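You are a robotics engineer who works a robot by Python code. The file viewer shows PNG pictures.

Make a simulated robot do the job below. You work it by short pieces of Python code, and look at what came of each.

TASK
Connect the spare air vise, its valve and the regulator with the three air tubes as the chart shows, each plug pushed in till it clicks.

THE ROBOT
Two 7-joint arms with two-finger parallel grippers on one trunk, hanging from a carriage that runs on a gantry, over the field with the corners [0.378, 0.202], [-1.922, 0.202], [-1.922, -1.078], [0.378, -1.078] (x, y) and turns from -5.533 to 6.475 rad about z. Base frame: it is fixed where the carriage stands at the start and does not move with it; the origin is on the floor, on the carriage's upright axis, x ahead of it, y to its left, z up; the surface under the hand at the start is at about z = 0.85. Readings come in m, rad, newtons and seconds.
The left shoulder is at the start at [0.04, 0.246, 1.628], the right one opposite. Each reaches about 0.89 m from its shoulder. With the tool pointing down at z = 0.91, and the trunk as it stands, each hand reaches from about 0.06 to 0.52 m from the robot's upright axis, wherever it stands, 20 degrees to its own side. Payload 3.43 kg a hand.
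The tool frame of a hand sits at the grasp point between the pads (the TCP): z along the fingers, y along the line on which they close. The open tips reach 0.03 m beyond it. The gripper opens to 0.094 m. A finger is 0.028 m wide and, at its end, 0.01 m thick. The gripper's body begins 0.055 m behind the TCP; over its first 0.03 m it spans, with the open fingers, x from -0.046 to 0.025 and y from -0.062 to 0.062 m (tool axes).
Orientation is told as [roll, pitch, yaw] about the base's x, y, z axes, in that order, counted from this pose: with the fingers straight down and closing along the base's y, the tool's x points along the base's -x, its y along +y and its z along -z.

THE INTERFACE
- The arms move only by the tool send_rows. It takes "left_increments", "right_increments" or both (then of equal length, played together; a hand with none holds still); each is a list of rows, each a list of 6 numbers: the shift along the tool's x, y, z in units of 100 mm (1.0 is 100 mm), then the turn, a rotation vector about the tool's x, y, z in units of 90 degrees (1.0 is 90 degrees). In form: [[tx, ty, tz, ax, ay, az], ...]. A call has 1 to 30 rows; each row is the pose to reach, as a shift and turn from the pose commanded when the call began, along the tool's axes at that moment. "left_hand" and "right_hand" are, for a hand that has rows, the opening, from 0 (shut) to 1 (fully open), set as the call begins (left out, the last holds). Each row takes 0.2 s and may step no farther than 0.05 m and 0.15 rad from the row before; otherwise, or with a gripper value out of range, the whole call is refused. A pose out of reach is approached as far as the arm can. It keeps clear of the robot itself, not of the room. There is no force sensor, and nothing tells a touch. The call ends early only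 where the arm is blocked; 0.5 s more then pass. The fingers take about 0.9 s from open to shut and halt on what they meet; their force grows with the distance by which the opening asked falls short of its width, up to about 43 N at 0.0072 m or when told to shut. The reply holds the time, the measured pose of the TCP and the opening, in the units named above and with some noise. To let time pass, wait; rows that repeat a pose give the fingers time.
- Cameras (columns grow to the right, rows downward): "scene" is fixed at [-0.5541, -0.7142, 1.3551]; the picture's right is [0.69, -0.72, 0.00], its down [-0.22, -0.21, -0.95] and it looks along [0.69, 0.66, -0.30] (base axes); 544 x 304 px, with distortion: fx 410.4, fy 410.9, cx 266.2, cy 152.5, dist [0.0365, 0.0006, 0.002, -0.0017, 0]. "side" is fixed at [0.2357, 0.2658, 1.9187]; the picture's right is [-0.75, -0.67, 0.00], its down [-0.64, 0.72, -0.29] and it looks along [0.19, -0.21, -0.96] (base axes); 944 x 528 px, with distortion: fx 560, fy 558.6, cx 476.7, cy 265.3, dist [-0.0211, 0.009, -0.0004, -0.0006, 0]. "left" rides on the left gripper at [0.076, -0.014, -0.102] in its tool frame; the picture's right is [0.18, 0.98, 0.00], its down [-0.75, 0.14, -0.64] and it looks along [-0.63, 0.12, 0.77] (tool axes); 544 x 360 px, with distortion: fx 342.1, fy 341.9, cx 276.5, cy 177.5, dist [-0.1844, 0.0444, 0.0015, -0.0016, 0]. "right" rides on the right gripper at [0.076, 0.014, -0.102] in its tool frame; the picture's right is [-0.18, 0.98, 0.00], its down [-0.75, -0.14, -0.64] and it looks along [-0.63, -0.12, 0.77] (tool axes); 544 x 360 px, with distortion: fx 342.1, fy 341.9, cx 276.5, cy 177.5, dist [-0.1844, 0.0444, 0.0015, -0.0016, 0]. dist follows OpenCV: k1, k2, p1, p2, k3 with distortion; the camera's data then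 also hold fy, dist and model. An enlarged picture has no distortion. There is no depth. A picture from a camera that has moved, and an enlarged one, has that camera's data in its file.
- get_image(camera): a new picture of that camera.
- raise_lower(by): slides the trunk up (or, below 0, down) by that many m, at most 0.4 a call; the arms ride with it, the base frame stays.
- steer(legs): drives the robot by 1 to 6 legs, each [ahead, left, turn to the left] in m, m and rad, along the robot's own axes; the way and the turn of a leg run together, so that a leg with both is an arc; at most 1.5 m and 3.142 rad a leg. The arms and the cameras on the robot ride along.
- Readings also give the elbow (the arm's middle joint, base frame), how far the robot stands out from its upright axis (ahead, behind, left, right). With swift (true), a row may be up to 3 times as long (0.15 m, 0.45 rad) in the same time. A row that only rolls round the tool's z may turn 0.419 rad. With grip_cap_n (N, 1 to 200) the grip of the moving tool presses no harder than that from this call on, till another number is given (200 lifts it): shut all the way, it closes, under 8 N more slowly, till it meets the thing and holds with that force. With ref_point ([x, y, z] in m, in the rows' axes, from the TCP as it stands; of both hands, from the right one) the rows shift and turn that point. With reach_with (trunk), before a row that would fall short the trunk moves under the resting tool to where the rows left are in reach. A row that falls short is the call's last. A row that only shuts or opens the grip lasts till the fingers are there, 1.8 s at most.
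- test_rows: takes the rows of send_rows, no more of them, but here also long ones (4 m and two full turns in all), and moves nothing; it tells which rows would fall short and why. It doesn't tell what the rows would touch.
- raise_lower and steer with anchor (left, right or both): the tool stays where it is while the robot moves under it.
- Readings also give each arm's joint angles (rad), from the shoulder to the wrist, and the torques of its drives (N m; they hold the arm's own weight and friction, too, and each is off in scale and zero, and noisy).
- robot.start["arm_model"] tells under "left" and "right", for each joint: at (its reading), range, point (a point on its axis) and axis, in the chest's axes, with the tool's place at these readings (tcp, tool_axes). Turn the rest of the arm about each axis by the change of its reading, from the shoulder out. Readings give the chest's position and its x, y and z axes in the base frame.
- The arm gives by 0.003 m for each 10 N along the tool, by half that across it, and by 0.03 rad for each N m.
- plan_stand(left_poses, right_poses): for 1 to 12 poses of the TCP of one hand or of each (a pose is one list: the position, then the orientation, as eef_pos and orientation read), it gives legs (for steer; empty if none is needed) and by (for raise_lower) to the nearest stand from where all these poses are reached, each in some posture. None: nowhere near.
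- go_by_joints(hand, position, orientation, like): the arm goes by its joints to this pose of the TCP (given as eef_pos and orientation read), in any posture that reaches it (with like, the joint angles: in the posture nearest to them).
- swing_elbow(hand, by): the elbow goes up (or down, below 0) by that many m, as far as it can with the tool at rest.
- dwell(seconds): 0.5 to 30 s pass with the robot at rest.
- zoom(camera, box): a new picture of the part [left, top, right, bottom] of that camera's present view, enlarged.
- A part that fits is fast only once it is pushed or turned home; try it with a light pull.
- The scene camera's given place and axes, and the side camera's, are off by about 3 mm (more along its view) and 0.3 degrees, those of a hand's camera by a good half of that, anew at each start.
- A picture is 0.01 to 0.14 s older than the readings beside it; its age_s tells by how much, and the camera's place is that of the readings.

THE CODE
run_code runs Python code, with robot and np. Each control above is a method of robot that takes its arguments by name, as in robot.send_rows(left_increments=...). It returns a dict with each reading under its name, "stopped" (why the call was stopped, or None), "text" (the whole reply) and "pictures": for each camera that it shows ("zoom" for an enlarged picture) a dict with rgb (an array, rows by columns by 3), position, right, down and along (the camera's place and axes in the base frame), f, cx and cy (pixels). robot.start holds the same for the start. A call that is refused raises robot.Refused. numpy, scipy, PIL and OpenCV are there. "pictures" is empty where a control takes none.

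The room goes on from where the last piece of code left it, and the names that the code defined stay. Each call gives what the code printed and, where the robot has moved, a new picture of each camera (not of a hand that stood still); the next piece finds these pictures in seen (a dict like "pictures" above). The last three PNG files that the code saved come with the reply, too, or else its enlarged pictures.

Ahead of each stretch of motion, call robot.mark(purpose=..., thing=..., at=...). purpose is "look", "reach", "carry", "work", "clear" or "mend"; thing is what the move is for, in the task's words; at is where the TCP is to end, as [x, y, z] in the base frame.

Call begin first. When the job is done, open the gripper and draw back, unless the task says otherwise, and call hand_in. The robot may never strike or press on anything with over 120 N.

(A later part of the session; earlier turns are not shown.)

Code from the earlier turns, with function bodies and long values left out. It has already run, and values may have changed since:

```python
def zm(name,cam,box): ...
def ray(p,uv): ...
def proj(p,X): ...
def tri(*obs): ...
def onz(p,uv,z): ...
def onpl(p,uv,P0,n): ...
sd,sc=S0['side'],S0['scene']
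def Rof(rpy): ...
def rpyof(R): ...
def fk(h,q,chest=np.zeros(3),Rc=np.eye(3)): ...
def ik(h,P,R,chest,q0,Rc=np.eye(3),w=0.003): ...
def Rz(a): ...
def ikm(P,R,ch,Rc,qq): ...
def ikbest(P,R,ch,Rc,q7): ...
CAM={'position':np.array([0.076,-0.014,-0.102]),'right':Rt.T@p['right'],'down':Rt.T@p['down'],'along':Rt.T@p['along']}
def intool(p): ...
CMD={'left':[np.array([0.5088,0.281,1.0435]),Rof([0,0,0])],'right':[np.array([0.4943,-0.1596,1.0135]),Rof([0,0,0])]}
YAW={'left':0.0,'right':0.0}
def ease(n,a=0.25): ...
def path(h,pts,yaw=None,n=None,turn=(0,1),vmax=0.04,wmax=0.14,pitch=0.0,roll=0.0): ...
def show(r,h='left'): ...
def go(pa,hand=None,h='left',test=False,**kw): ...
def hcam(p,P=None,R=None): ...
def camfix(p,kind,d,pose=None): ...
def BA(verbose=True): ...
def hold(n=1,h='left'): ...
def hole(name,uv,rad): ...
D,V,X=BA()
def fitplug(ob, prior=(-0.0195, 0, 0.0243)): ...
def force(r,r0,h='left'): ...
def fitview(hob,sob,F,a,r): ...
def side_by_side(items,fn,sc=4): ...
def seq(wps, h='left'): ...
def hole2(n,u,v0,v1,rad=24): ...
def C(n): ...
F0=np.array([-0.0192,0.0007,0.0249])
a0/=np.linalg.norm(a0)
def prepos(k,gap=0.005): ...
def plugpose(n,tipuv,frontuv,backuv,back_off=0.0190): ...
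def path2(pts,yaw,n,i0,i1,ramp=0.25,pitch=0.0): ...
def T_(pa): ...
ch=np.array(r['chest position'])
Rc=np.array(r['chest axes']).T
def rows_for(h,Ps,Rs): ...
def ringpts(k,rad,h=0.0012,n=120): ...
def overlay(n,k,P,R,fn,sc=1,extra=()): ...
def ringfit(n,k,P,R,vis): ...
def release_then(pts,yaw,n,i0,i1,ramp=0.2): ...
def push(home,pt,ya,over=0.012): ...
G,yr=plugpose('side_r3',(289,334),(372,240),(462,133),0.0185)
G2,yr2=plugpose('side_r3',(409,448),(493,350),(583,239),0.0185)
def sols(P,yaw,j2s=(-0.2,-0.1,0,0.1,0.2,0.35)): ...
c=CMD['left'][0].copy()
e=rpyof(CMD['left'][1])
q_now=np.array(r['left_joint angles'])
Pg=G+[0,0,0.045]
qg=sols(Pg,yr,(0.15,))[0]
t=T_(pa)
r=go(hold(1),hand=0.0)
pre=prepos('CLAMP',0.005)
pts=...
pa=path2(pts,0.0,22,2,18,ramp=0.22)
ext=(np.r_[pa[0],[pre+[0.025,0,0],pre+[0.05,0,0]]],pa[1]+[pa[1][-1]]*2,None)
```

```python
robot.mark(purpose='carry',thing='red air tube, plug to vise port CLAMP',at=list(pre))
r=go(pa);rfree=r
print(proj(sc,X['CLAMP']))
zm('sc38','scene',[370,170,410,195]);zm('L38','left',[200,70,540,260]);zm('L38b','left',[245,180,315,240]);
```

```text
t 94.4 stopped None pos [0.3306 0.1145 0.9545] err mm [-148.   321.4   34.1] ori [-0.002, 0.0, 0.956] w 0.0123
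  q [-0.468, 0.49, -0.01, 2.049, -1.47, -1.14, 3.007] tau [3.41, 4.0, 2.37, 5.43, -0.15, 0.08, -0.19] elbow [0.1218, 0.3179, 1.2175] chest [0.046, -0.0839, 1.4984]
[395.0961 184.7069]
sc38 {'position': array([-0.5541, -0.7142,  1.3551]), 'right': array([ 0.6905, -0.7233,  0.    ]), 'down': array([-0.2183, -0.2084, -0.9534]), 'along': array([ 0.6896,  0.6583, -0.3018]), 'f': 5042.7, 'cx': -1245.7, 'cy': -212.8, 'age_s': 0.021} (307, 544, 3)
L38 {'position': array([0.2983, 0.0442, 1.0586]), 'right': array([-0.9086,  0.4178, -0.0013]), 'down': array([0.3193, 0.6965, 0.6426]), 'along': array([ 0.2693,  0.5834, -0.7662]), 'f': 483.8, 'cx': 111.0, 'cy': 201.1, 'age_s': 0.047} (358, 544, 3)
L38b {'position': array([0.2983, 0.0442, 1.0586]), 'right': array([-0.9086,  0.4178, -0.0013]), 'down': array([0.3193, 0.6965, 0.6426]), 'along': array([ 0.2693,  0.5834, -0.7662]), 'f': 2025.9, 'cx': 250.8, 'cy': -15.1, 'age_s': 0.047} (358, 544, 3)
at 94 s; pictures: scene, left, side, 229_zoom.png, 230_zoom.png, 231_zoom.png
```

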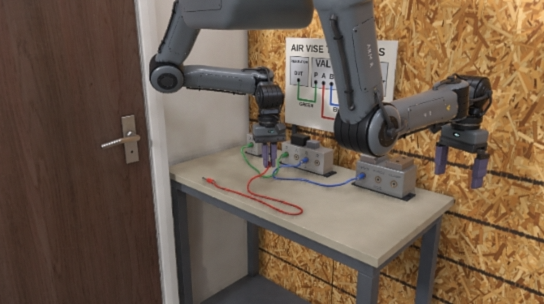

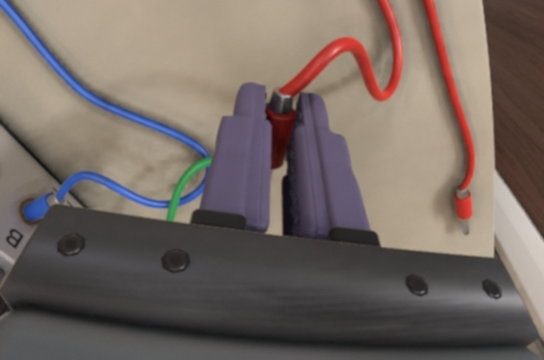

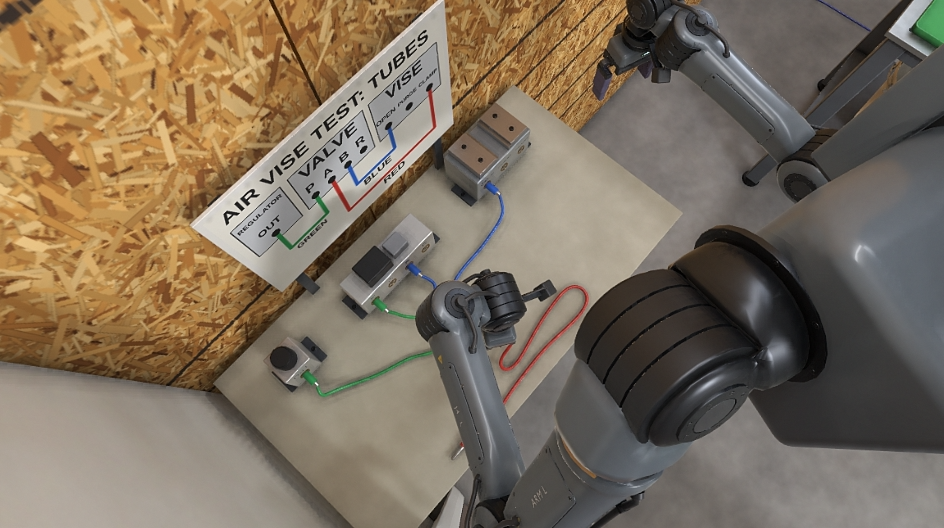

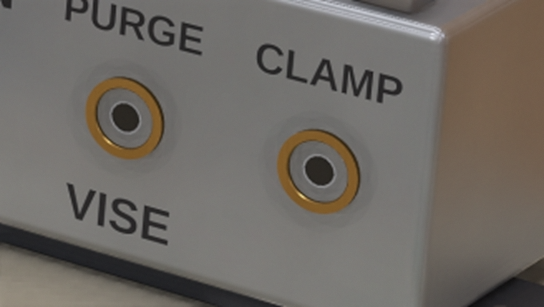

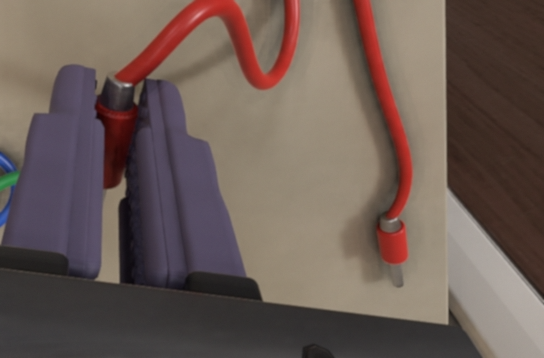

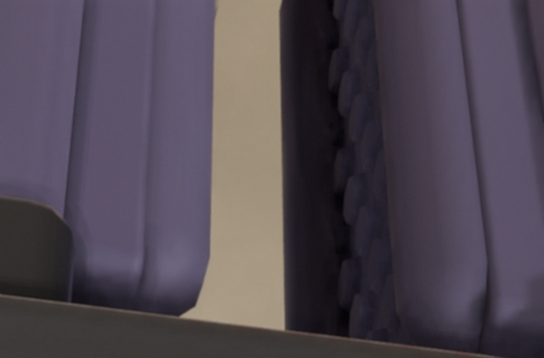

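```python
print(r['text'][-400:])
CMD['left']=[np.array(r['left_eef_pos']),Rof(r['left_orientation'])];YAW['left']=r['left_orientation'][2]
q_now=np.array(r['left_joint angles'])
Pg=np.array([0.445,pre[1],0.928])
for q in sols(Pg,0.0,(-0.15,-0.1,-0.05,0,0.05)): print(q.round(2),fk('left',q,ch,Rc)[2][3].round(2))
for q in sols(pre+[0.04,0,0],0.0,(-0.15,-0.1,-0.05,0,0.05)): print('home',q.round(2),fk('left',q,ch,Rc)[2][3].round(2))
pts=[[0.35,0.0,0.955],[0.365,-0.14,0.945],[0.41,pre[1],0.925],[0.45,pre[1],pre[2]],pre]
print(T_(path2(pts,0.0,16,0,8,ramp=0.25)))
```

```text
.54, -2.15, 0.41, 9.74, -0.12, -0.03, 0.15]
right_elbow: [0.0989, -0.3483, 1.1757]
left joints allow a turn about the tool's z of: [6.283, 0.0]
trunk travel left (down, up): [-0.651, 0.13]
robot x, y, heading: [0.0487, -0.0851, -0.347]
stands out: [0.54, 0.134, 0.479, 0.305]
chest position: [0.046, -0.0839, 1.4984]
chest axes: [[0.9404, -0.3402, 0.0], [0.3402, 0.9404, 0.0001], [0.0, -0.0001, 1.0]]
[ 0.13 -0.15 -0.59  1.31  0.67 -1.49  0.29] [0.21 0.05 1.17]
[ 0.12 -0.1  -0.57  1.36  0.32 -1.51  0.61] [0.21 0.06 1.17]
[ 0.18 -0.05 -0.47  1.33 -0.56 -1.5   1.38] [0.24 0.07 1.17]
[ 0.33 -0.   -0.55  1.2  -1.12 -1.38  1.98] [0.29 0.07 1.19]
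[ 0.44  0.05 -0.7   1.15 -1.26 -1.24  2.23] [0.32 0.07 1.2 ]
home [ 0.28 -0.15 -0.41  1.13  0.17 -1.44  0.61] [0.26 0.03 1.19]
home [ 0.31 -0.1  -0.4   1.12 -0.23 -1.44  0.98] [0.27 0.05 1.19]
home [ 0.38 -0.05 -0.42  1.05 -0.66 -1.39  1.41] [0.3  0.05 1.2 ]
home [ 0.49 -0.   -0.54  0.96 -0.95 -1.26  1.77] [0.34 0.06 1.21]
home [ 0.62  0.05 -0.77  0.88 -1.11 -1.06  2.05] [0.37 0.05 1.24]
max step 0.033 0.137
every row is in reach
at 94 s; pictures: scene, side
```

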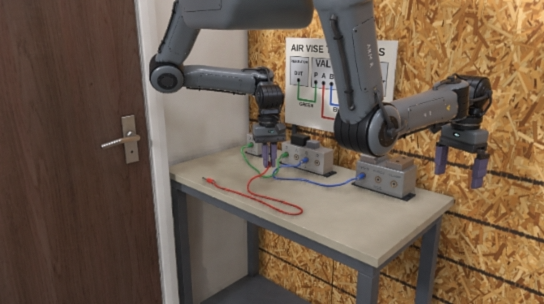

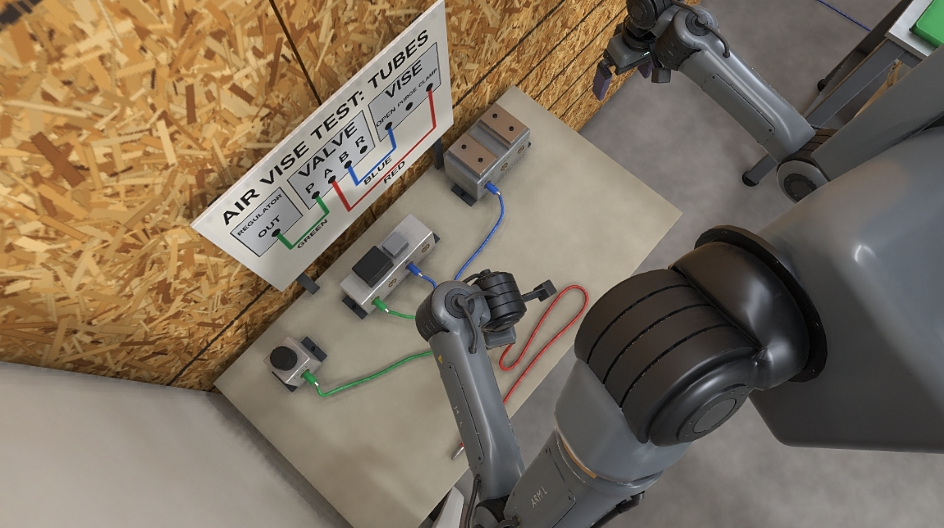

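```python
Pg=np.array([0.44,pre[1],0.935])
qg=sols(Pg,0.0,(-0.07,))[0];print(qg)
for t in np.linspace(0,1,11):
    p,R_,pp=fk('left',q_now+(qg-q_now)*t,ch,Rc);print(p,rpyof(R_).round(2),pp[3].round(2),'pin',(p+R_@np.array([-0.05,0,0.025])).round(3))
```

```text
[ 0.1121 -0.07   -0.5471  1.4083  0.0235 -1.5411  0.8749]
[0.3319 0.1142 0.9548] [-0.   -0.    0.95] [0.12 0.32 1.22] pin [0.361 0.155 0.93 ]
[0.352  0.0795 0.9418] [-0.04  0.01  0.88] [0.13 0.3  1.2 ] pin [0.384 0.117 0.917]
[0.3711 0.0456 0.9312] [-0.08  0.    0.81] [0.13 0.27 1.19] pin [0.407 0.081 0.906]
[0.3884 0.0125 0.9229] [-0.09 -0.01  0.73] [0.14 0.25 1.18] pin [0.427 0.044 0.898]
[ 0.4037 -0.0201  0.9169] [-0.1  -0.02  0.65] [0.15 0.23 1.17] pin [0.445 0.008 0.893]
[ 0.4164 -0.0524  0.9133] [-0.09 -0.03  0.56] [0.16 0.2  1.17] pin [ 0.461 -0.028  0.89 ]
[ 0.4265 -0.0843  0.9122] [-0.08 -0.04  0.46] [0.17 0.18 1.16] pin [ 0.473 -0.064  0.889]
[ 0.4338 -0.1159  0.9138] [-0.06 -0.04  0.35] [0.18 0.15 1.16] pin [ 0.482 -0.1    0.891]
[ 0.4384 -0.1471  0.9181] [-0.04 -0.03  0.24] [0.19 0.12 1.16] pin [ 0.488 -0.136  0.895]
[ 0.4404 -0.1775  0.9252] [-0.02 -0.02  0.12] [0.2  0.1  1.16] pin [ 0.491 -0.172  0.901]
[ 0.44   -0.2069  0.935 ] [ 0. -0.  0.] [0.21 0.07 1.17] pin [ 0.49  -0.207  0.91 ]
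at 94 s; pictures: none, as the robot has not moved
```

```python
Pg=np.array([0.395,-0.195,0.97])
ss=sols(Pg,0.0,(-0.1,-0.07,-0.03,0.0));print(np.array(ss).round(2))
qg=min(ss,key=lambda q:abs(q[4]+0.1));print(qg)
for t in np.linspace(0,1,11):
    p,R_,pp=fk('left',q_now+(qg-q_now)*t,ch,Rc);print(p,rpyof(R_).round(2),pp[3].round(2),'pin',(p+R_@np.array([-0.05,0,0.025])).round(3))
```

```text
[[ 0.03 -0.1  -0.39  1.57 -0.87 -1.67  1.61]
 [ 0.02 -0.07 -0.45  1.6  -0.63 -1.67  1.43]
 [ 0.01 -0.03 -0.55  1.63 -0.26 -1.66  1.15]
 [ 0.19 -0.03 -0.94  1.46  1.34 -1.71 -0.06]
 [ 0.02 -0.   -0.66  1.64  0.17 -1.66  0.84]
 [ 0.11  0.   -0.84  1.56  0.89 -1.68  0.3 ]]
[ 0.006  -0.03   -0.5478  1.6332 -0.2576 -1.6575  1.1522]
[0.3319 0.1142 0.9548] [-0.   -0.    0.95] [0.12 0.32 1.22] pin [0.361 0.155 0.93 ]
[0.3467 0.0817 0.9461] [-0.04 -0.    0.88] [0.12 0.3  1.21] pin [0.379 0.12  0.921]
[0.3602 0.0497 0.9397] [-0.07 -0.01  0.8 ] [0.13 0.28 1.19] pin [0.397 0.085 0.915]
[0.3722 0.0182 0.9356] [-0.08 -0.03  0.71] [0.13 0.26 1.18] pin [0.412 0.05  0.912]
[ 0.3823 -0.0131  0.9337] [-0.09 -0.04  0.63] [0.14 0.24 1.18] pin [0.425 0.015 0.911]
[ 0.3903 -0.0442  0.934 ] [-0.08 -0.05  0.54] [0.15 0.21 1.17] pin [ 0.435 -0.02   0.912]
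[ 0.3961 -0.0751  0.9366] [-0.07 -0.06  0.44] [0.15 0.19 1.16] pin [ 0.443 -0.055  0.915]
[ 0.3994 -0.1057  0.9414] [-0.05 -0.05  0.34] [0.16 0.17 1.16] pin [ 0.448 -0.09   0.919]
[ 0.4004 -0.136   0.9486] [-0.03 -0.04  0.23] [0.17 0.14 1.16] pin [ 0.45  -0.125  0.926]
[ 0.3989 -0.1658  0.9582] [-0.01 -0.03  0.12] [0.18 0.12 1.16] pin [ 0.449 -0.16   0.934]
[ 0.395 -0.195  0.97 ] [-0. -0.  0.] [0.19 0.1  1.16] pin [ 0.445 -0.195  0.945]
at 94 s; pictures: none, as the robot has not moved
```

```python
robot.mark(purpose='carry',thing='red air tube, plug to vise port CLAMP',at=list(pre))
r=robot.go_by_joints(hand='left',position=list(map(float,Pg)),orientation=[0.0,0.0,0.0],like=list(map(float,qg)))
CMD['left']=[Pg.copy(),Rof([0,0,0])];YAW['left']=0.0;show(r)
pa=path('left',[[0.42,pre[1],0.93],[0.45,pre[1],pre[2]],pre],n=7);t=T_(pa);print(t)
if not r['stopped'] and np.linalg.norm(np.array(r['left_eef_pos'])-Pg)<0.004 and t.startswith('every'):
    r=go(pa);rfree=r
    zm('sc39','scene',[370,170,410,195]);zm('L39','left',[200,70,540,260]);zm('L39b','left',[245,180,315,240]);
```

```text
Traceback (most recent call last):
  File "code78", line 3, in <module>
    r=robot.go_by_joints(hand='left',position=list(map(float,Pg)),orientation=[0.0,0.0,0.0],like=list(map(float,qg)))
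Refused: it found no way there; nothing moved
at 94 s; pictures: scene, side
```

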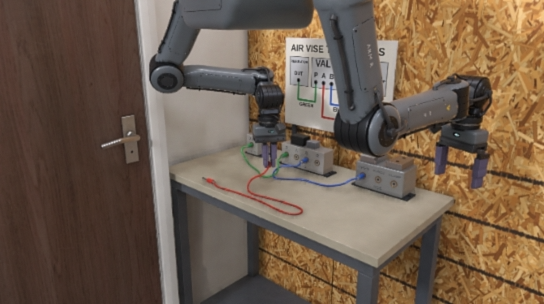

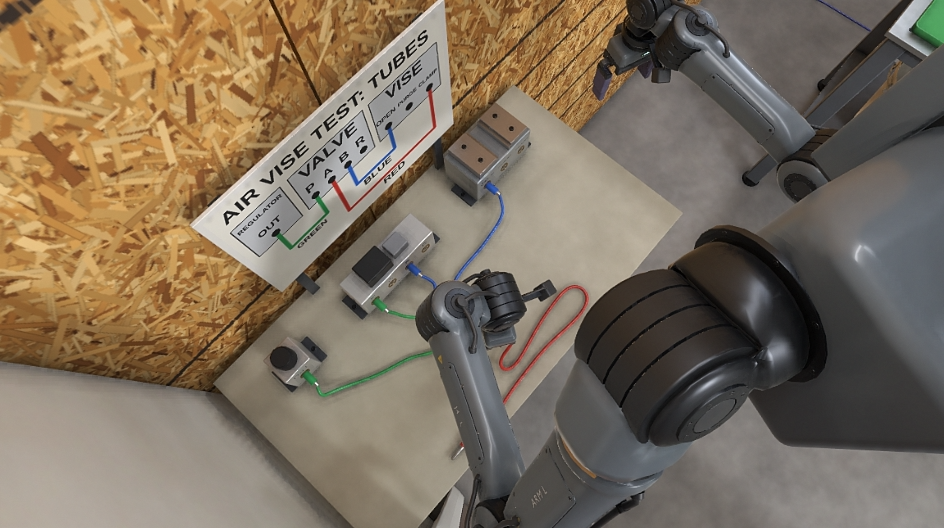

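```python
pts=[[0.36,0.04,0.948],[0.38,-0.12,0.945],[0.41,pre[1],0.925],[0.45,pre[1],pre[2]],pre]
pa=path2(pts,0.0,18,0,8,ramp=0.3);t=T_(pa);print(t)
robot.mark(purpose='carry',thing='red air tube, plug to vise port CLAMP',at=list(pre))
if t.startswith('every'):
    r=go(pa);rfree=r
    if np.linalg.norm(np.array(r['left_eef_pos'])-pre)<0.01:
        zm('sc39','scene',[370,170,410,195]);zm('L39','left',[200,70,540,260]);zm('L39b','left',[245,180,315,240]);
    else: print(r['text'])
```

```text
max step 0.031 0.137
every row is in reach
t 98.2 stopped None pos [ 0.477  -0.2074  0.9208] err mm [-1.6 -0.5  0.4] ori [-0.005, -0.001, 0.007] w 0.0123
  q [0.738, 0.134, -1.168, 1.021, -1.222, -0.794, 2.485] tau [24.71, -2.37, 4.22, 4.41, -0.06, 0.03, -0.27] elbow [0.3967, 0.0674, 1.2553] chest [0.0448, -0.0847, 1.4974]
sc39 {'position': array([-0.5541, -0.7142,  1.3551]), 'right': array([ 0.6905, -0.7233,  0.    ]), 'down': array([-0.2183, -0.2084, -0.9534]), 'along': array([ 0.6896,  0.6583, -0.3018]), 'f': 5042.7, 'cx': -1245.7, 'cy': -212.8, 'age_s': 0.03} (307, 544, 3)
L39 {'position': array([ 0.4025, -0.2209,  1.0235]), 'right': array([-0.191 ,  0.9816, -0.004 ]), 'down': array([0.753 , 0.1492, 0.6408]), 'along': array([ 0.6296,  0.1194, -0.7677]), 'f': 483.8, 'cx': 111.0, 'cy': 201.1, 'age_s': 0.023} (358, 544, 3)
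L39b {'position': array([ 0.4025, -0.2209,  1.0235]), 'right': array([-0.191 ,  0.9816, -0.004 ]), 'down': array([0.753 , 0.1492, 0.6408]), 'along': array([ 0.6296,  0.1194, -0.7677]), 'f': 2025.9, 'cx': 250.8, 'cy': -15.1, 'age_s': 0.023} (358, 544, 3)
at 98 s; pictures: scene, left, side, 239_zoom.png, 240_zoom.png, 241_zoom.png
```

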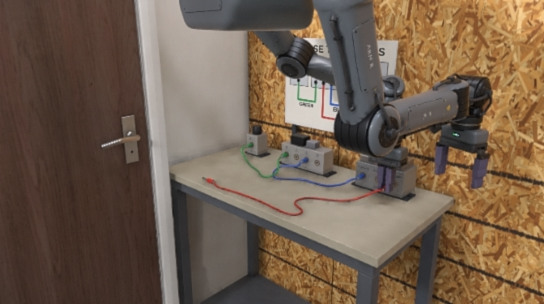

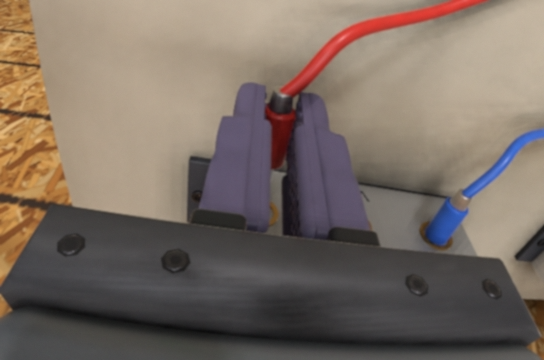

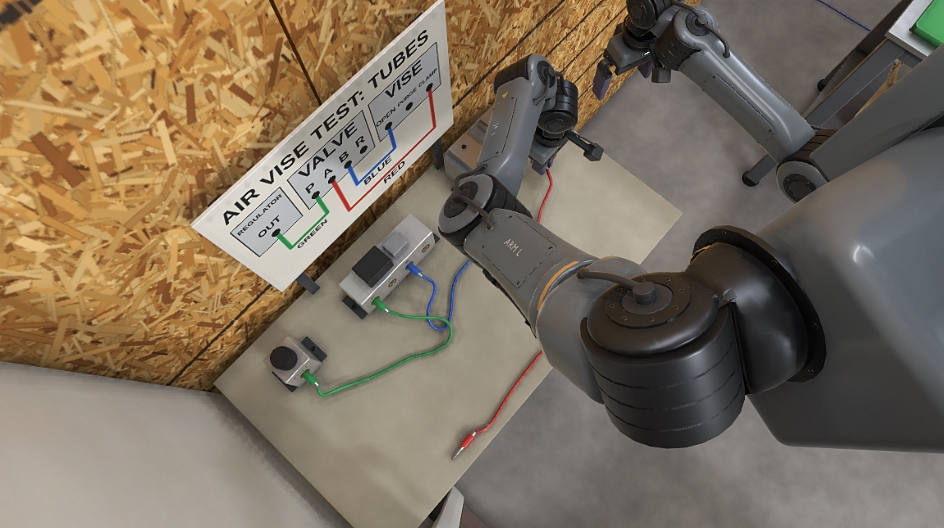

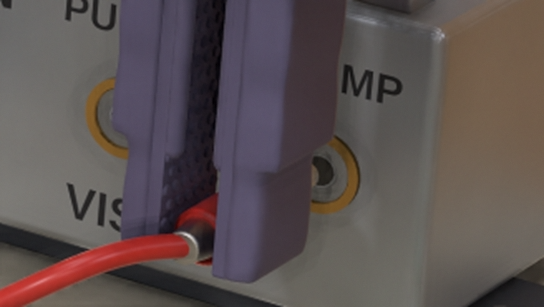

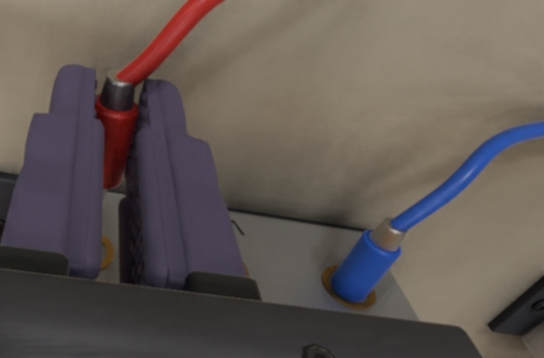

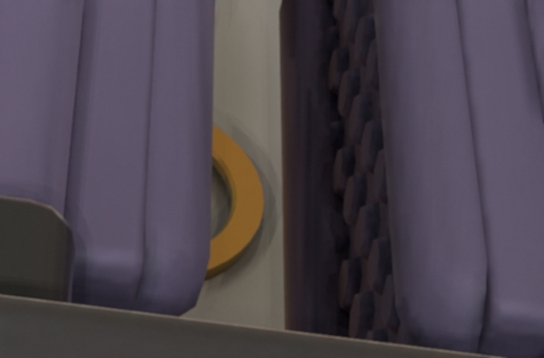

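```python
print(fk('left',np.array(r['left_joint angles']),ch,Rc)[2][3:].round(3))
side_by_side([('sc39',(280,130,370,220)),('sc39',(150,200,240,290))],'tip.png',5)
uv=ringfit('L39b','CLAMP',np.array(r['left_eef_pos']),Rof(r['left_orientation']),[(216,100),(280,100),(282,325),(198,312),(212,260)])
print(hole('sc38',(318,170),22),proj(C('sc38'),X['CLAMP']))
F=F0+[0.0004,0,0]
P,R=fitview([('L39b','CLAMP',uv,2.0)],[],F,a0,r)
tip=P+R@(F+0.03*a0);print('tip-port mm',((tip-X['CLAMP'])*1000).round(1),'axis',R@a0)
print('pred tip centre',proj(C('sc39'),P+R@(F+0.027*a0)),'nut',proj(C('sc39'),P+R@(F-0.034*a0)))
```

```text
[[ 0.397  0.068  1.256]
 [ 0.523 -0.171  1.167]
 [ 0.479 -0.206  1.112]
 [ 0.479 -0.206  1.057]]
ring shift (np.float32(493.0), 3, -14) 4388.0
(array([318.8898, 170.4735]), 617.8125) [318.2338 169.7196]
res [-0.   0.2  0.8 -0.1  0.8 -0.  -0.1 -0. ] dP [ 0.8 -0.1  0.8] rpy [-0.005  -0.0013  0.007 ]
tip-port mm [-6.1 -0.2  1.4] axis [ 0.9999  0.01   -0.0037]
pred tip centre [302.0044 174.891 ] nut [180.0082 246.419 ]
at 98 s; pictures: tip.png
```

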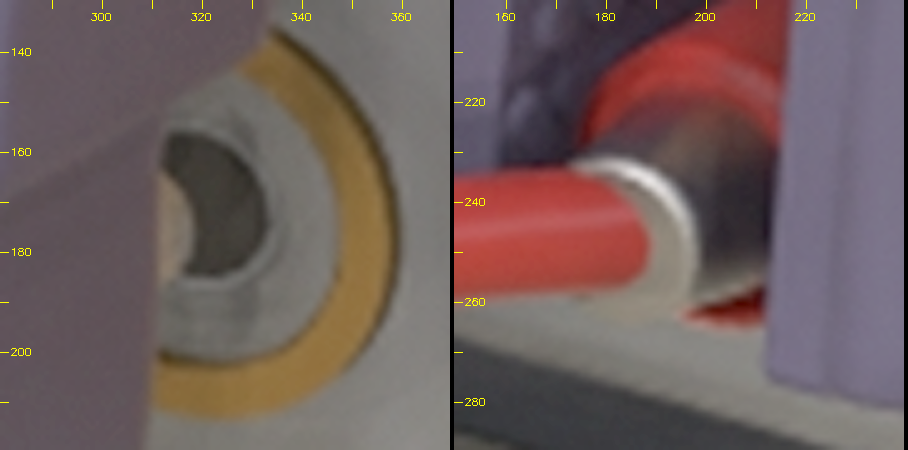

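```python
P,R=fitview([('L39b','CLAMP',uv,2.0)],[('sc39',0.034,(182-0.7,247.5-0.75),1.2),('sc39',-0.027,(304-0.7,176-0.75),1.5)],F,a0,r)
tip=P+R@(F+0.03*a0);e=tip-X['CLAMP'];print('tip-port mm',(e*1000).round(1),'axis',R@a0)
pt,ya=-0.004,-0.008
home=CMD['left'][0]+[0.0312-e[0],-e[1]-0.049*ya,-e[2]+0.049*pt];print(home)
robot.mark(purpose='work',thing='red air tube, push plug into vise port CLAMP',at=list(home))
r=go(push(home,pt,ya));print('force by hand',force(r,rfree))
zm('sc40','scene',[370,170,410,195]);zm('L40b','left',[245,140,315,200]);
print('nut at home',proj(C('sc40'),X['CLAMP']-[0.033,0,0]))
```

```text
res [ 0.4 -0.  -0.4  0.1 -0.4  0.1  1.1 -0.1  0.7 -0.  -0.   0.2] dP [ 1.1 -0.1  0.7] rpy [-0.005  -0.0011  0.0074]
tip-port mm [-5.8 -0.3  1.2] axis [ 0.9999  0.0103 -0.0039]
[ 0.5156 -0.2062  0.919 ]
t 100.9 stopped None pos [ 0.515  -0.2054  0.9188] err mm [-12.6   0.8  -2.2] ori [0.007, 0.004, -0.006] w 0.0123
  q [0.805, 0.091, -1.161, 0.846, -1.178, -0.737, 2.353] tau [40.49, 1.68, 5.95, 2.4, 2.83, -2.49, -0.35] elbow [0.4029, 0.0507, 1.2708] chest [0.043, -0.0839, 1.4971]
force by hand [16.9 -0.3  3.3]
sc40 {'position': array([-0.5541, -0.7142,  1.3551]), 'right': array([ 0.6905, -0.7233,  0.    ]), 'down': array([-0.2183, -0.2084, -0.9534]), 'along': array([ 0.6896,  0.6583, -0.3018]), 'f': 5042.7, 'cx': -1245.7, 'cy': -212.8, 'age_s': 0.039} (307, 544, 3)
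L40b {'position': array([ 0.4382, -0.2191,  1.0218]), 'right': array([-0.1798,  0.9837,  0.006 ]), 'down': array([0.7558, 0.1342, 0.641 ]), 'along': array([ 0.6297,  0.1198, -0.7675]), 'f': 2032.5, 'cx': 250.7, 'cy': 224.1, 'age_s': 0.032} (358, 544, 3)
nut at home [252.6829 207.587 ]
at 101 s; pictures: scene, right, left, side, 244_zoom.png, 245_zoom.png
```

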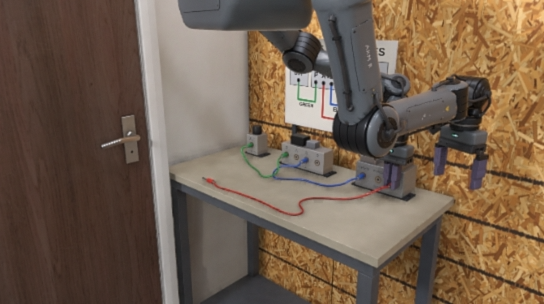

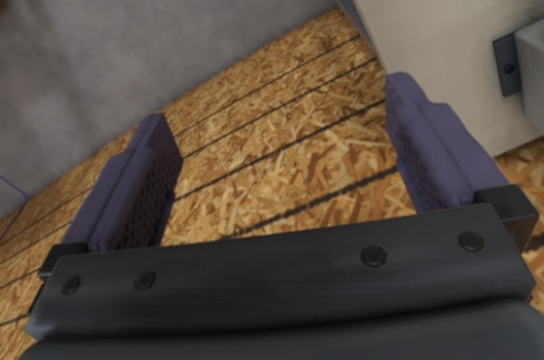

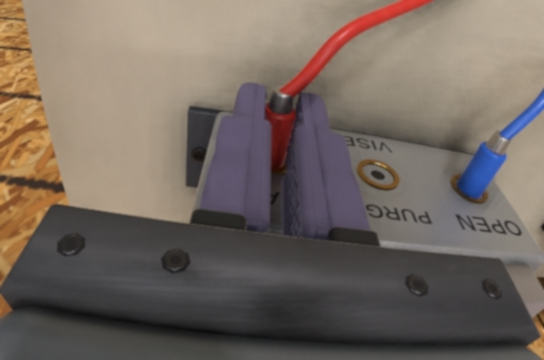

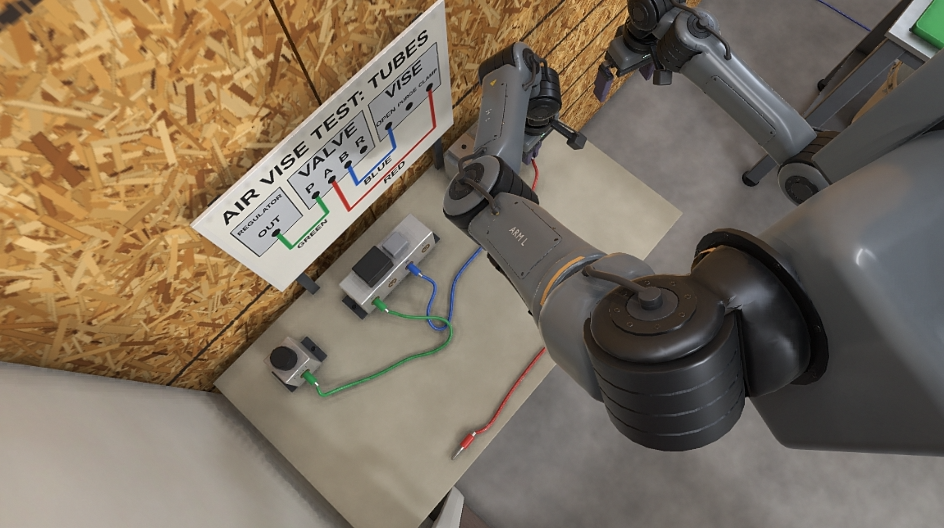

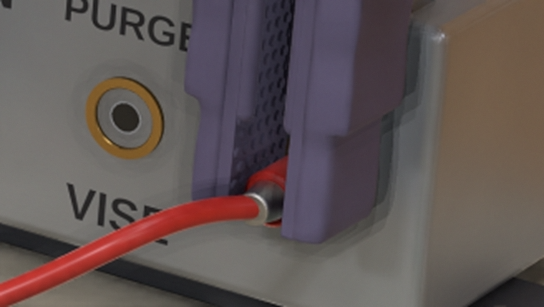

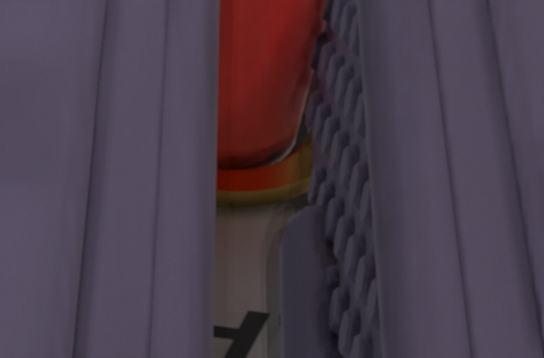

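```python
robot.mark(purpose='work',thing='red air tube, light pull on the plug in CLAMP',at=list(home))
r=go(seq([(home+[-0.004,0,-0.0003],0,-0.001,ya,4)]));print('force by hand',force(r,rfree))
zm('L41b','left',[245,140,315,200]);zm('side_r4','side',[400,400,520,470]);
```

```text
t 102.0 stopped None pos [ 0.5148 -0.2052  0.9186] err mm [ 3.2  1.  -0.1] ori [-0.006, -0.005, -0.005] w 0.0123
  q [0.787, 0.108, -1.159, 0.885, -1.173, -0.745, 2.361] tau [25.49, -3.75, 4.13, 5.46, -0.56, 0.23, -0.18] elbow [0.4022, 0.0554, 1.2682] chest [0.0456, -0.0846, 1.4972]
force by hand [-2.6  0.8  4.5]
L41b {'position': array([ 0.4379, -0.2183,  1.0204]), 'right': array([-0.1814,  0.9834, -0.0048]), 'down': array([0.7509, 0.1416, 0.6451]), 'along': array([ 0.635 ,  0.1134, -0.7641]), 'f': 2032.5, 'cx': 250.7, 'cy': 224.1, 'age_s': 0.045} (358, 544, 3)
side_r4 {'position': array([0.2357, 0.2658, 1.9187]), 'right': array([-0.7469, -0.665 ,  0.    ]), 'down': array([-0.6372,  0.7157, -0.2859]), 'along': array([ 0.1901, -0.2135, -0.9583]), 'f': 4144.4, 'cx': 595.5, 'cy': -1001.1, 'age_s': 0.025} (523, 944, 3)
at 102 s; pictures: scene, right, side, 248_zoom.png, 249_zoom.png
```

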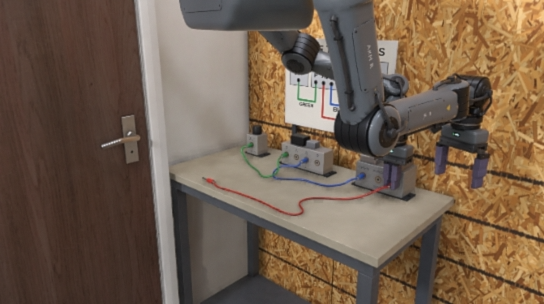

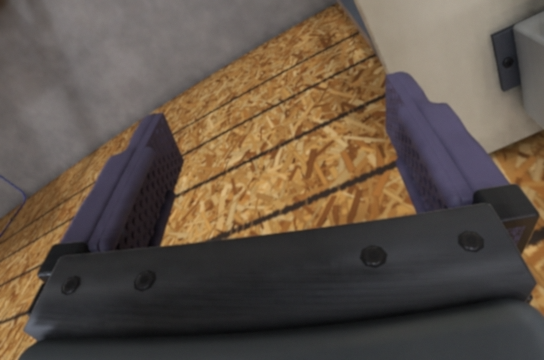

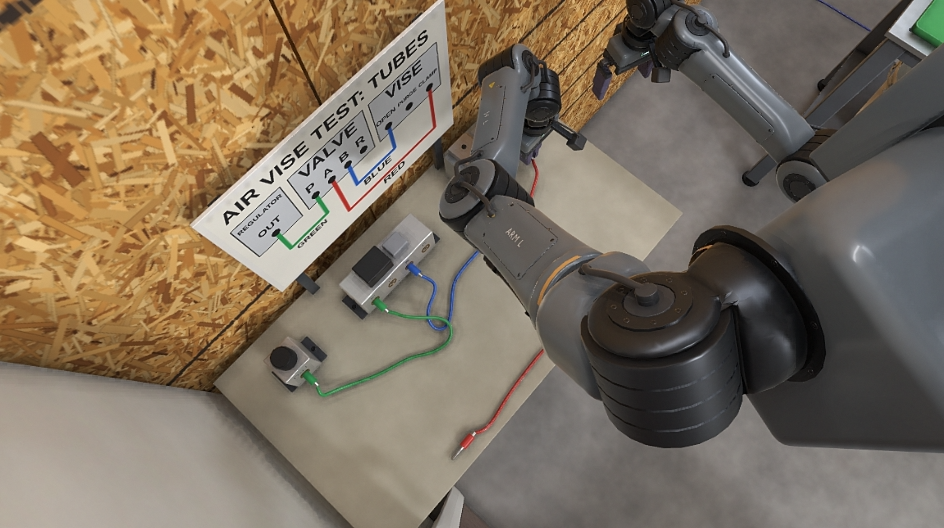

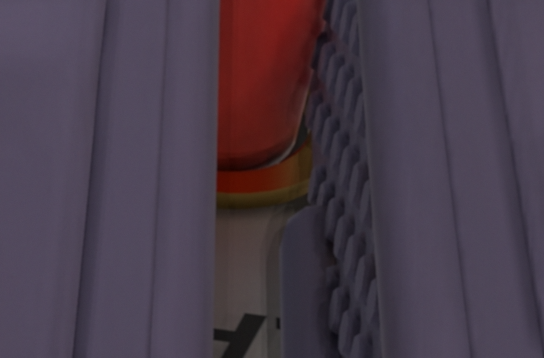

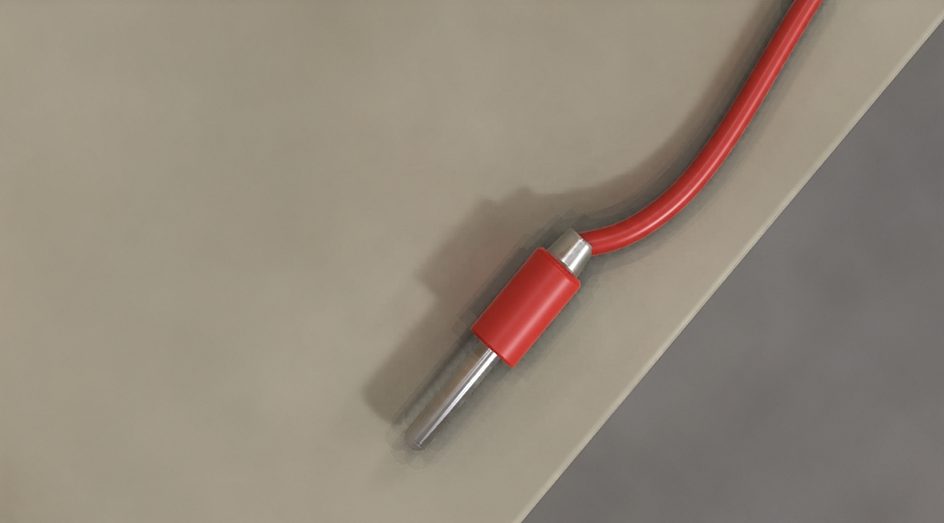

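```python
robot.mark(purpose='clear',thing='red air tube, plug in CLAMP',at=[0.48,-0.195,0.98])
c=CMD['left'][0].copy();e=rpyof(CMD['left'][1])
pa=seq([(c,e[0],e[1],e[2],1),(c+[0,0,0.012],0,0,0,1),(c+[-0.004,0,0.038],0,0,0,1),(np.array([0.492,-0.20,0.974]),0,0,0.0,1),(np.array([0.48,-0.195,0.98]),0,0,0.0,1)]);t=T_(pa);print(t)
r=go(pa,hand=0.32)
q_now=np.array(r['left_joint angles'])
Pg=G2+[0,0,0.05]
qg=sols(Pg,yr2,(0.02,))[0];print(qg)
for t in np.linspace(0,1,11):
    p,R_,pp=fk('left',q_now+(qg-q_now)*t,ch,Rc);print(p,rpyof(R_).round(2),pp[3].round(2),'tip',(p+R_[:,2]*0.03).round(3),'j5',pp[4].round(3))
```

```text
every row is in reach
t 103.9 stopped None pos [ 0.4798 -0.1948  0.9796] err mm [-0.2  0.2 -0.4] ori [-0.001, -0.003, 0.006] w 0.0303
  q [0.775, 0.19, -1.11, 1.213, -1.466, -0.812, 2.709] tau [25.46, -2.23, 4.27, 4.23, -0.06, 0.06, -0.24] elbow [0.4093, 0.0842, 1.2672] chest [0.0451, -0.0845, 1.497]
[-0.889   0.02    0.6937  2.0092 -1.0881 -0.9629  2.461 ]
[ 0.4808 -0.1964  0.9816] [-0.   -0.01  0.  ] [0.41 0.08 1.27] tip [ 0.481 -0.197  0.952] j5 [ 0.531 -0.172  1.226]
[ 0.4338 -0.2227  0.9769] [-0.15  0.12  0.08] [0.38 0.09 1.23] tip [ 0.431 -0.227  0.947] j5 [ 0.509 -0.156  1.206]
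[ 0.4035 -0.235   0.9769] [-0.26  0.24  0.18] [0.33 0.11 1.2 ] tip [ 0.398 -0.244  0.949] j5 [ 0.491 -0.13   1.185]
[ 0.3878 -0.231   0.9752] [-0.33  0.35  0.31] [0.29 0.12 1.18] tip [ 0.381 -0.243  0.949] j5 [ 0.474 -0.094  1.163]
[ 0.3818 -0.2085  0.9675] [-0.35  0.44  0.47] [0.24 0.14 1.17] tip [ 0.376 -0.223  0.942] j5 [ 0.454 -0.047  1.14 ]
[ 0.379  -0.1663  0.9525] [-0.33  0.49  0.67] [0.19 0.16 1.16] tip [ 0.374 -0.182  0.927] j5 [0.428 0.01  1.118]
[ 0.3723 -0.1043  0.9325] [-0.26  0.5   0.89] [0.14 0.18 1.16] tip [ 0.37  -0.12   0.907] j5 [0.394 0.073 1.102]
[ 0.3561 -0.0241  0.9128] [-0.18  0.46  1.11] [0.08 0.19 1.17] tip [ 0.355 -0.038  0.886] j5 [0.352 0.141 1.095]
[0.3271 0.0711 0.9009] [-0.1   0.35  1.31] [0.03 0.21 1.2 ] tip [0.327 0.06  0.873] j5 [0.302 0.21  1.101]
[0.2857 0.1759 0.9047] [-0.04  0.19  1.47] [-0.01  0.23  1.23] tip [0.286 0.17  0.875] j5 [0.248 0.275 1.124]
[0.2353 0.2838 0.9312] [0.   0.   1.58] [-0.06  0.24  1.27] tip [0.235 0.284 0.901] j5 [0.194 0.333 1.166]
at 104 s; pictures: scene, left, side
```

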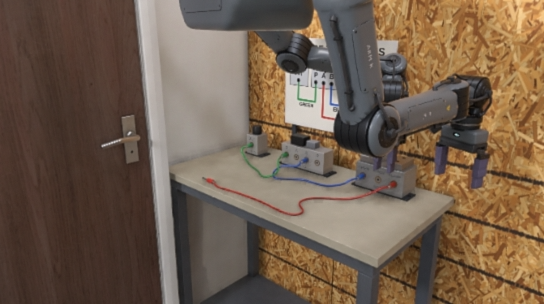

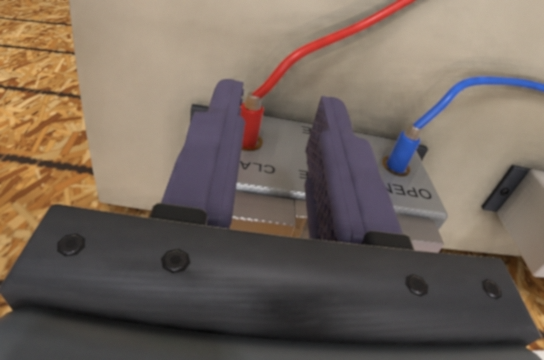

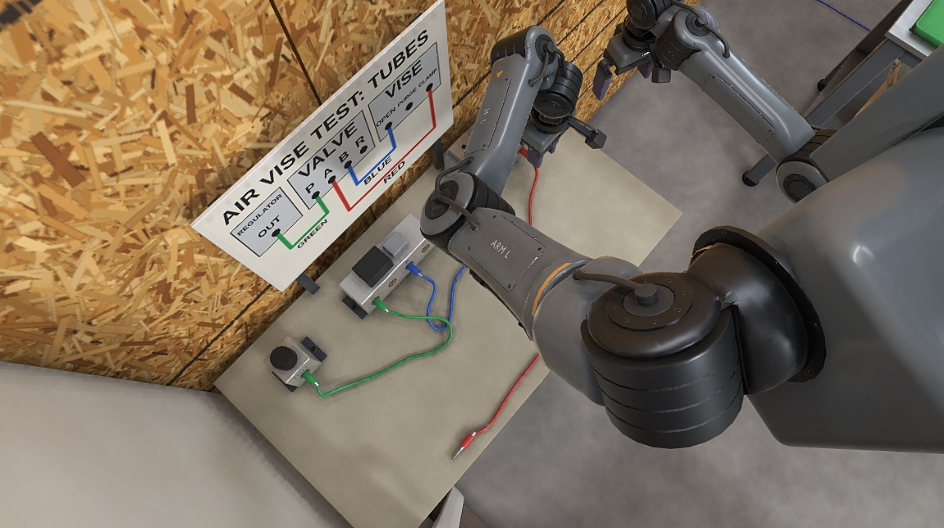

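```python
G,yr=G2.copy(),yr2
pts=[[0.43,-0.12,0.965],[0.39,0.05,0.95],[0.35,0.23,0.945],[0.27,G[1],0.94],[G[0],G[1],0.925],[G[0],G[1],0.905],G]
pa=path2(pts,yr,24,7,20,ramp=0.25);print(np.c_[pa[0],pa[2]]);print(T_(pa))
```

```text
max step 0.034 0.132
[[ 0.4785 -0.1927  0.9795  0.    ]
 [ 0.4739 -0.1856  0.9782  0.    ]
 [ 0.4667 -0.1737  0.976   0.    ]
 [ 0.4573 -0.1566  0.9731  0.    ]
 [ 0.4462 -0.134   0.9696  0.    ]
 [ 0.4342 -0.1056  0.9658  0.    ]
 [ 0.4229 -0.0739  0.9621  0.    ]
 [ 0.413  -0.0416  0.9589  0.0659]
 [ 0.4044 -0.009   0.9562  0.1978]
 [ 0.3965  0.0239  0.9538  0.3296]
 [ 0.3889  0.0568  0.9517  0.4614]
 [ 0.3812  0.0898  0.95    0.5933]
 [ 0.3731  0.1226  0.9484  0.7251]
 [ 0.364   0.1552  0.9471  0.8569]
 [ 0.353   0.1872  0.9459  0.9888]
 [ 0.3385  0.2178  0.9446  1.1206]
 [ 0.3184  0.2449  0.943   1.2524]
 [ 0.2926  0.2665  0.9405  1.3843]
 [ 0.265   0.2798  0.9356  1.5161]
 [ 0.2429  0.2837  0.9246  1.582 ]
 [ 0.2359  0.2838  0.9066  1.582 ]
 [ 0.2353  0.2838  0.8925  1.582 ]
 [ 0.2353  0.2838  0.884   1.582 ]
 [ 0.2353  0.2838  0.8812  1.582 ]]
every row is in reach
at 104 s; pictures: scene, side
```

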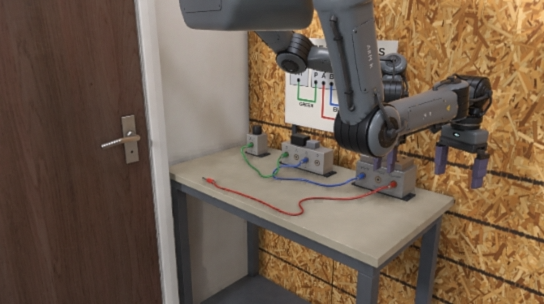

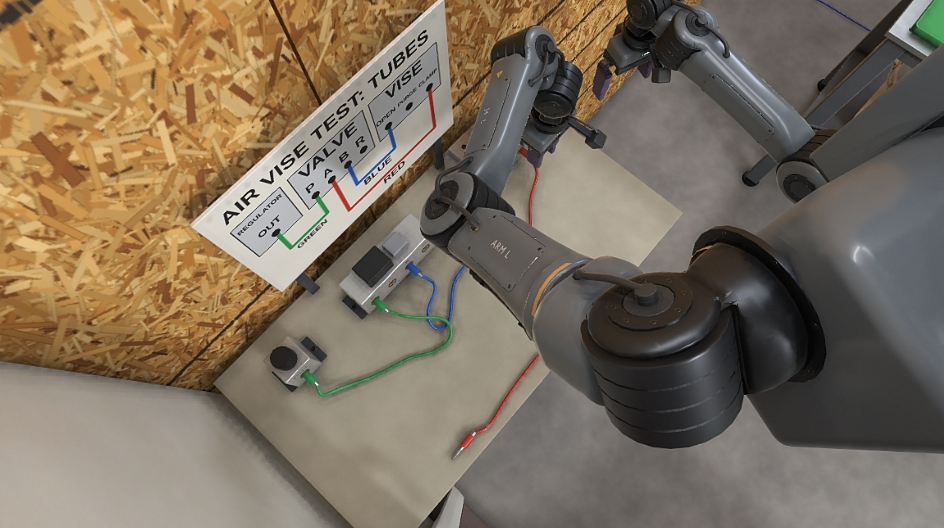

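```python
robot.mark(purpose='reach',thing='red air tube, second plug',at=list(G))
r=go(pa)
if np.linalg.norm(np.array(r['left_eef_pos'])-G)>0.005: print(r['text'])
zm('L42','left',[200,60,380,230]);
```

```text
t 108.3 stopped stopped in row 16 (left hand): the arm was blocked; the commanded pose is now the measured one pos [0.3663 0.1486 0.9477] err mm [ 131.  -135.2   66.5] ori [-0.009, 0.002, 0.885] w 0.0303
  q [-0.365, 0.887, -0.276, 2.0, -1.169, -0.864, 3.009] tau [6.38, 7.14, 3.79, 4.71, -0.01, -0.06, -0.26] elbow [0.2074, 0.3937, 1.2831] chest [0.0453, -0.0844, 1.4975]
time: 108.3
left_eef_pos: [0.3663, 0.1486, 0.9477]
left_orientation: [-0.009, 0.002, 0.885]
left_width: 0.0303
left_joint angles: [-0.365, 0.887, -0.276, 2.0, -1.169, -0.864, 3.009]
left_joint torques: [6.38, 7.14, 3.79, 4.71, -0.01, -0.06, -0.26]
left_elbow: [0.2074, 0.3937, 1.2831]
right_eef_pos: [0.4552, -0.4016, 1.0112]
right_orientation: [0.0, 0.001, -0.347]
right_width: 0.0941
right_joint angles: [0.206, -0.033, -0.202, 1.529, 0.052, -1.737, 0.154]
right_joint torques: [12.62, -2.07, 0.19, 9.33, -0.12, 0.06, 0.27]
right_elbow: [0.0997, -0.3477, 1.1726]
left joints allow a turn about the tool's z of: [6.283, -0.175]
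trunk travel left (down, up): [-0.651, 0.13]
robot x, y, heading: [0.0488, -0.0851, -0.349]
stands out: [0.539, 0.094, 0.588, 0.305]
chest position: [0.0453, -0.0844, 1.4975]
chest axes: [[0.94, -0.3413, -0.0001], [0.3413, 0.94, 0.0002], [0.0, -0.0002, 1.0]]
stopped in row 16 (left hand): the arm was blocked; the commanded pose is now the measured one
L42 {'position': array([0.3283, 0.0812, 1.0502]), 'right': array([-0.8771,  0.4801, -0.0068]), 'down': array([0.3646, 0.6753, 0.6412]), 'along': array([ 0.3125,  0.5599, -0.7673]), 'f': 694.8, 'cx': 242.2, 'cy': 249.3, 'age_s': 0.021} (358, 544, 3)
at 108 s; pictures: scene, left, side, 257_zoom.png
```

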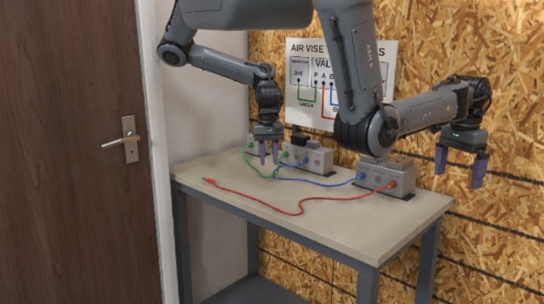

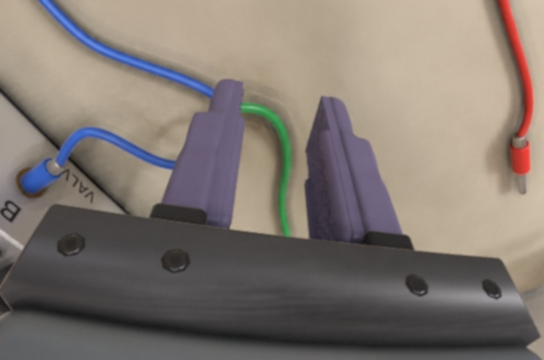

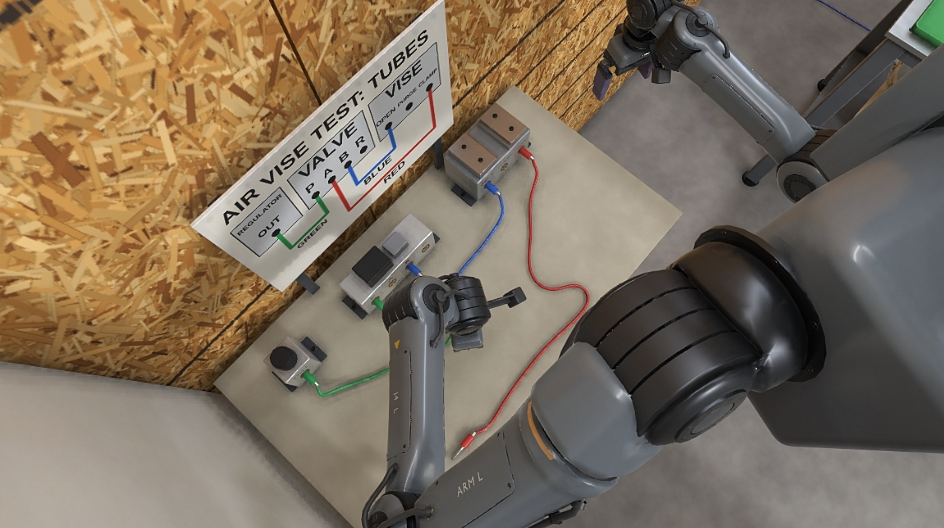

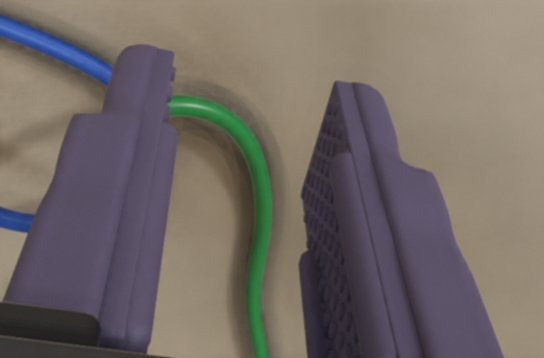

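```python
CMD['left']=[np.array(r['left_eef_pos']),Rof(r['left_orientation'])];YAW['left']=r['left_orientation'][2]
zm('sc_elbow','scene',[110,0,290,110]);
scf=camfix(seen['scene'],'scene',D['scene'])
for y in(0.50,0.52,0.54): print(y,[onpl(scf,uv,[0,y,0],np.array([0,1.,0])).round(3) for uv in[(138,50),(157,50),(163,50),(104,147),(130,140)]])
q_now=np.array(r['left_joint angles'])
Pg=G2+[0,0,0.06]
qg=sols(Pg,yr2,(-0.05,))[0];print(qg)
for t in np.linspace(0,1,11):
    p,R_,pp=fk('left',q_now+(qg-q_now)*t,ch,Rc);print(p,rpyof(R_).round(2),pp[3].round(3),'tip',(p+R_[:,2]*0.03).round(3),'j5',pp[4].round(3))
```

```text
sc_elbow {'position': array([-0.5541, -0.7142,  1.3551]), 'right': array([ 0.6905, -0.7233,  0.    ]), 'down': array([-0.2183, -0.2084, -0.9534]), 'along': array([ 0.6896,  0.6583, -0.3018]), 'f': 1150.8, 'cx': 456.0, 'cy': 425.7, 'age_s': 0.028} (307, 544, 3)
0.5 [array([0.139, 0.5  , 1.271]), array([0.207, 0.5  , 1.268]), array([0.23 , 0.5  , 1.267]), array([-0.008,  0.5  ,  0.984]), array([0.08 , 0.5  , 0.988])]
0.52 [array([0.151, 0.52 , 1.269]), array([0.22 , 0.52 , 1.266]), array([0.243, 0.52 , 1.265]), array([0.001, 0.52 , 0.978]), array([0.09 , 0.52 , 0.982])]
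0.54 [array([0.162, 0.54 , 1.268]), array([0.232, 0.54 , 1.265]), array([0.256, 0.54 , 1.264]), array([0.01 , 0.54 , 0.972]), array([0.101, 0.54 , 0.976])]
[-0.8389 -0.05    0.7802  2.0329 -1.1964 -1.0047  2.4536]
[0.3667 0.1487 0.9478] [-0.01  0.    0.89] [0.207 0.392 1.282] tip [0.367 0.148 0.918] j5 [0.396 0.201 1.188]
[0.3717 0.1336 0.9498] [-0.06  0.03  0.93] [0.184 0.38  1.265] tip [0.372 0.132 0.92 ] j5 [0.392 0.202 1.187]
[0.3756 0.1265 0.9518] [-0.09  0.06  0.98] [0.159 0.367 1.251] tip [0.377 0.123 0.922] j5 [0.386 0.208 1.184]
[0.3773 0.1272 0.9528] [-0.12  0.08  1.03] [0.132 0.352 1.241] tip [0.379 0.123 0.923] j5 [0.376 0.218 1.182]
[0.3757 0.1353 0.9527] [-0.14  0.09  1.1 ] [0.105 0.337 1.233] tip [0.378 0.131 0.923] j5 [0.364 0.231 1.178]
[0.3695 0.1501 0.9511] [-0.14  0.1   1.17] [0.077 0.32  1.229] tip [0.372 0.146 0.922] j5 [0.347 0.247 1.175]
[0.3576 0.1706 0.9484] [-0.13  0.1   1.25] [0.049 0.302 1.228] tip [0.361 0.167 0.919] j5 [0.326 0.264 1.171]
[0.3389 0.1957 0.945 ] [-0.12  0.09  1.33] [0.022 0.283 1.23 ] tip [0.342 0.192 0.915] j5 [0.3   0.283 1.169]
[0.3126 0.224  0.9419] [-0.09  0.07  1.42] [-0.005  0.263  1.235] tip [0.315 0.222 0.912] j5 [0.269 0.302 1.168]
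[0.2781 0.2539 0.9402] [-0.05  0.04  1.5 ] [-0.03   0.241  1.244] tip [0.279 0.253 0.91 ] j5 [0.233 0.319 1.169]
[0.2353 0.2838 0.9412] [ 0.   -0.    1.58] [-0.054  0.219  1.255] tip [0.235 0.284 0.911] j5 [0.193 0.334 1.173]
at 108 s; pictures: 259_zoom.png
```

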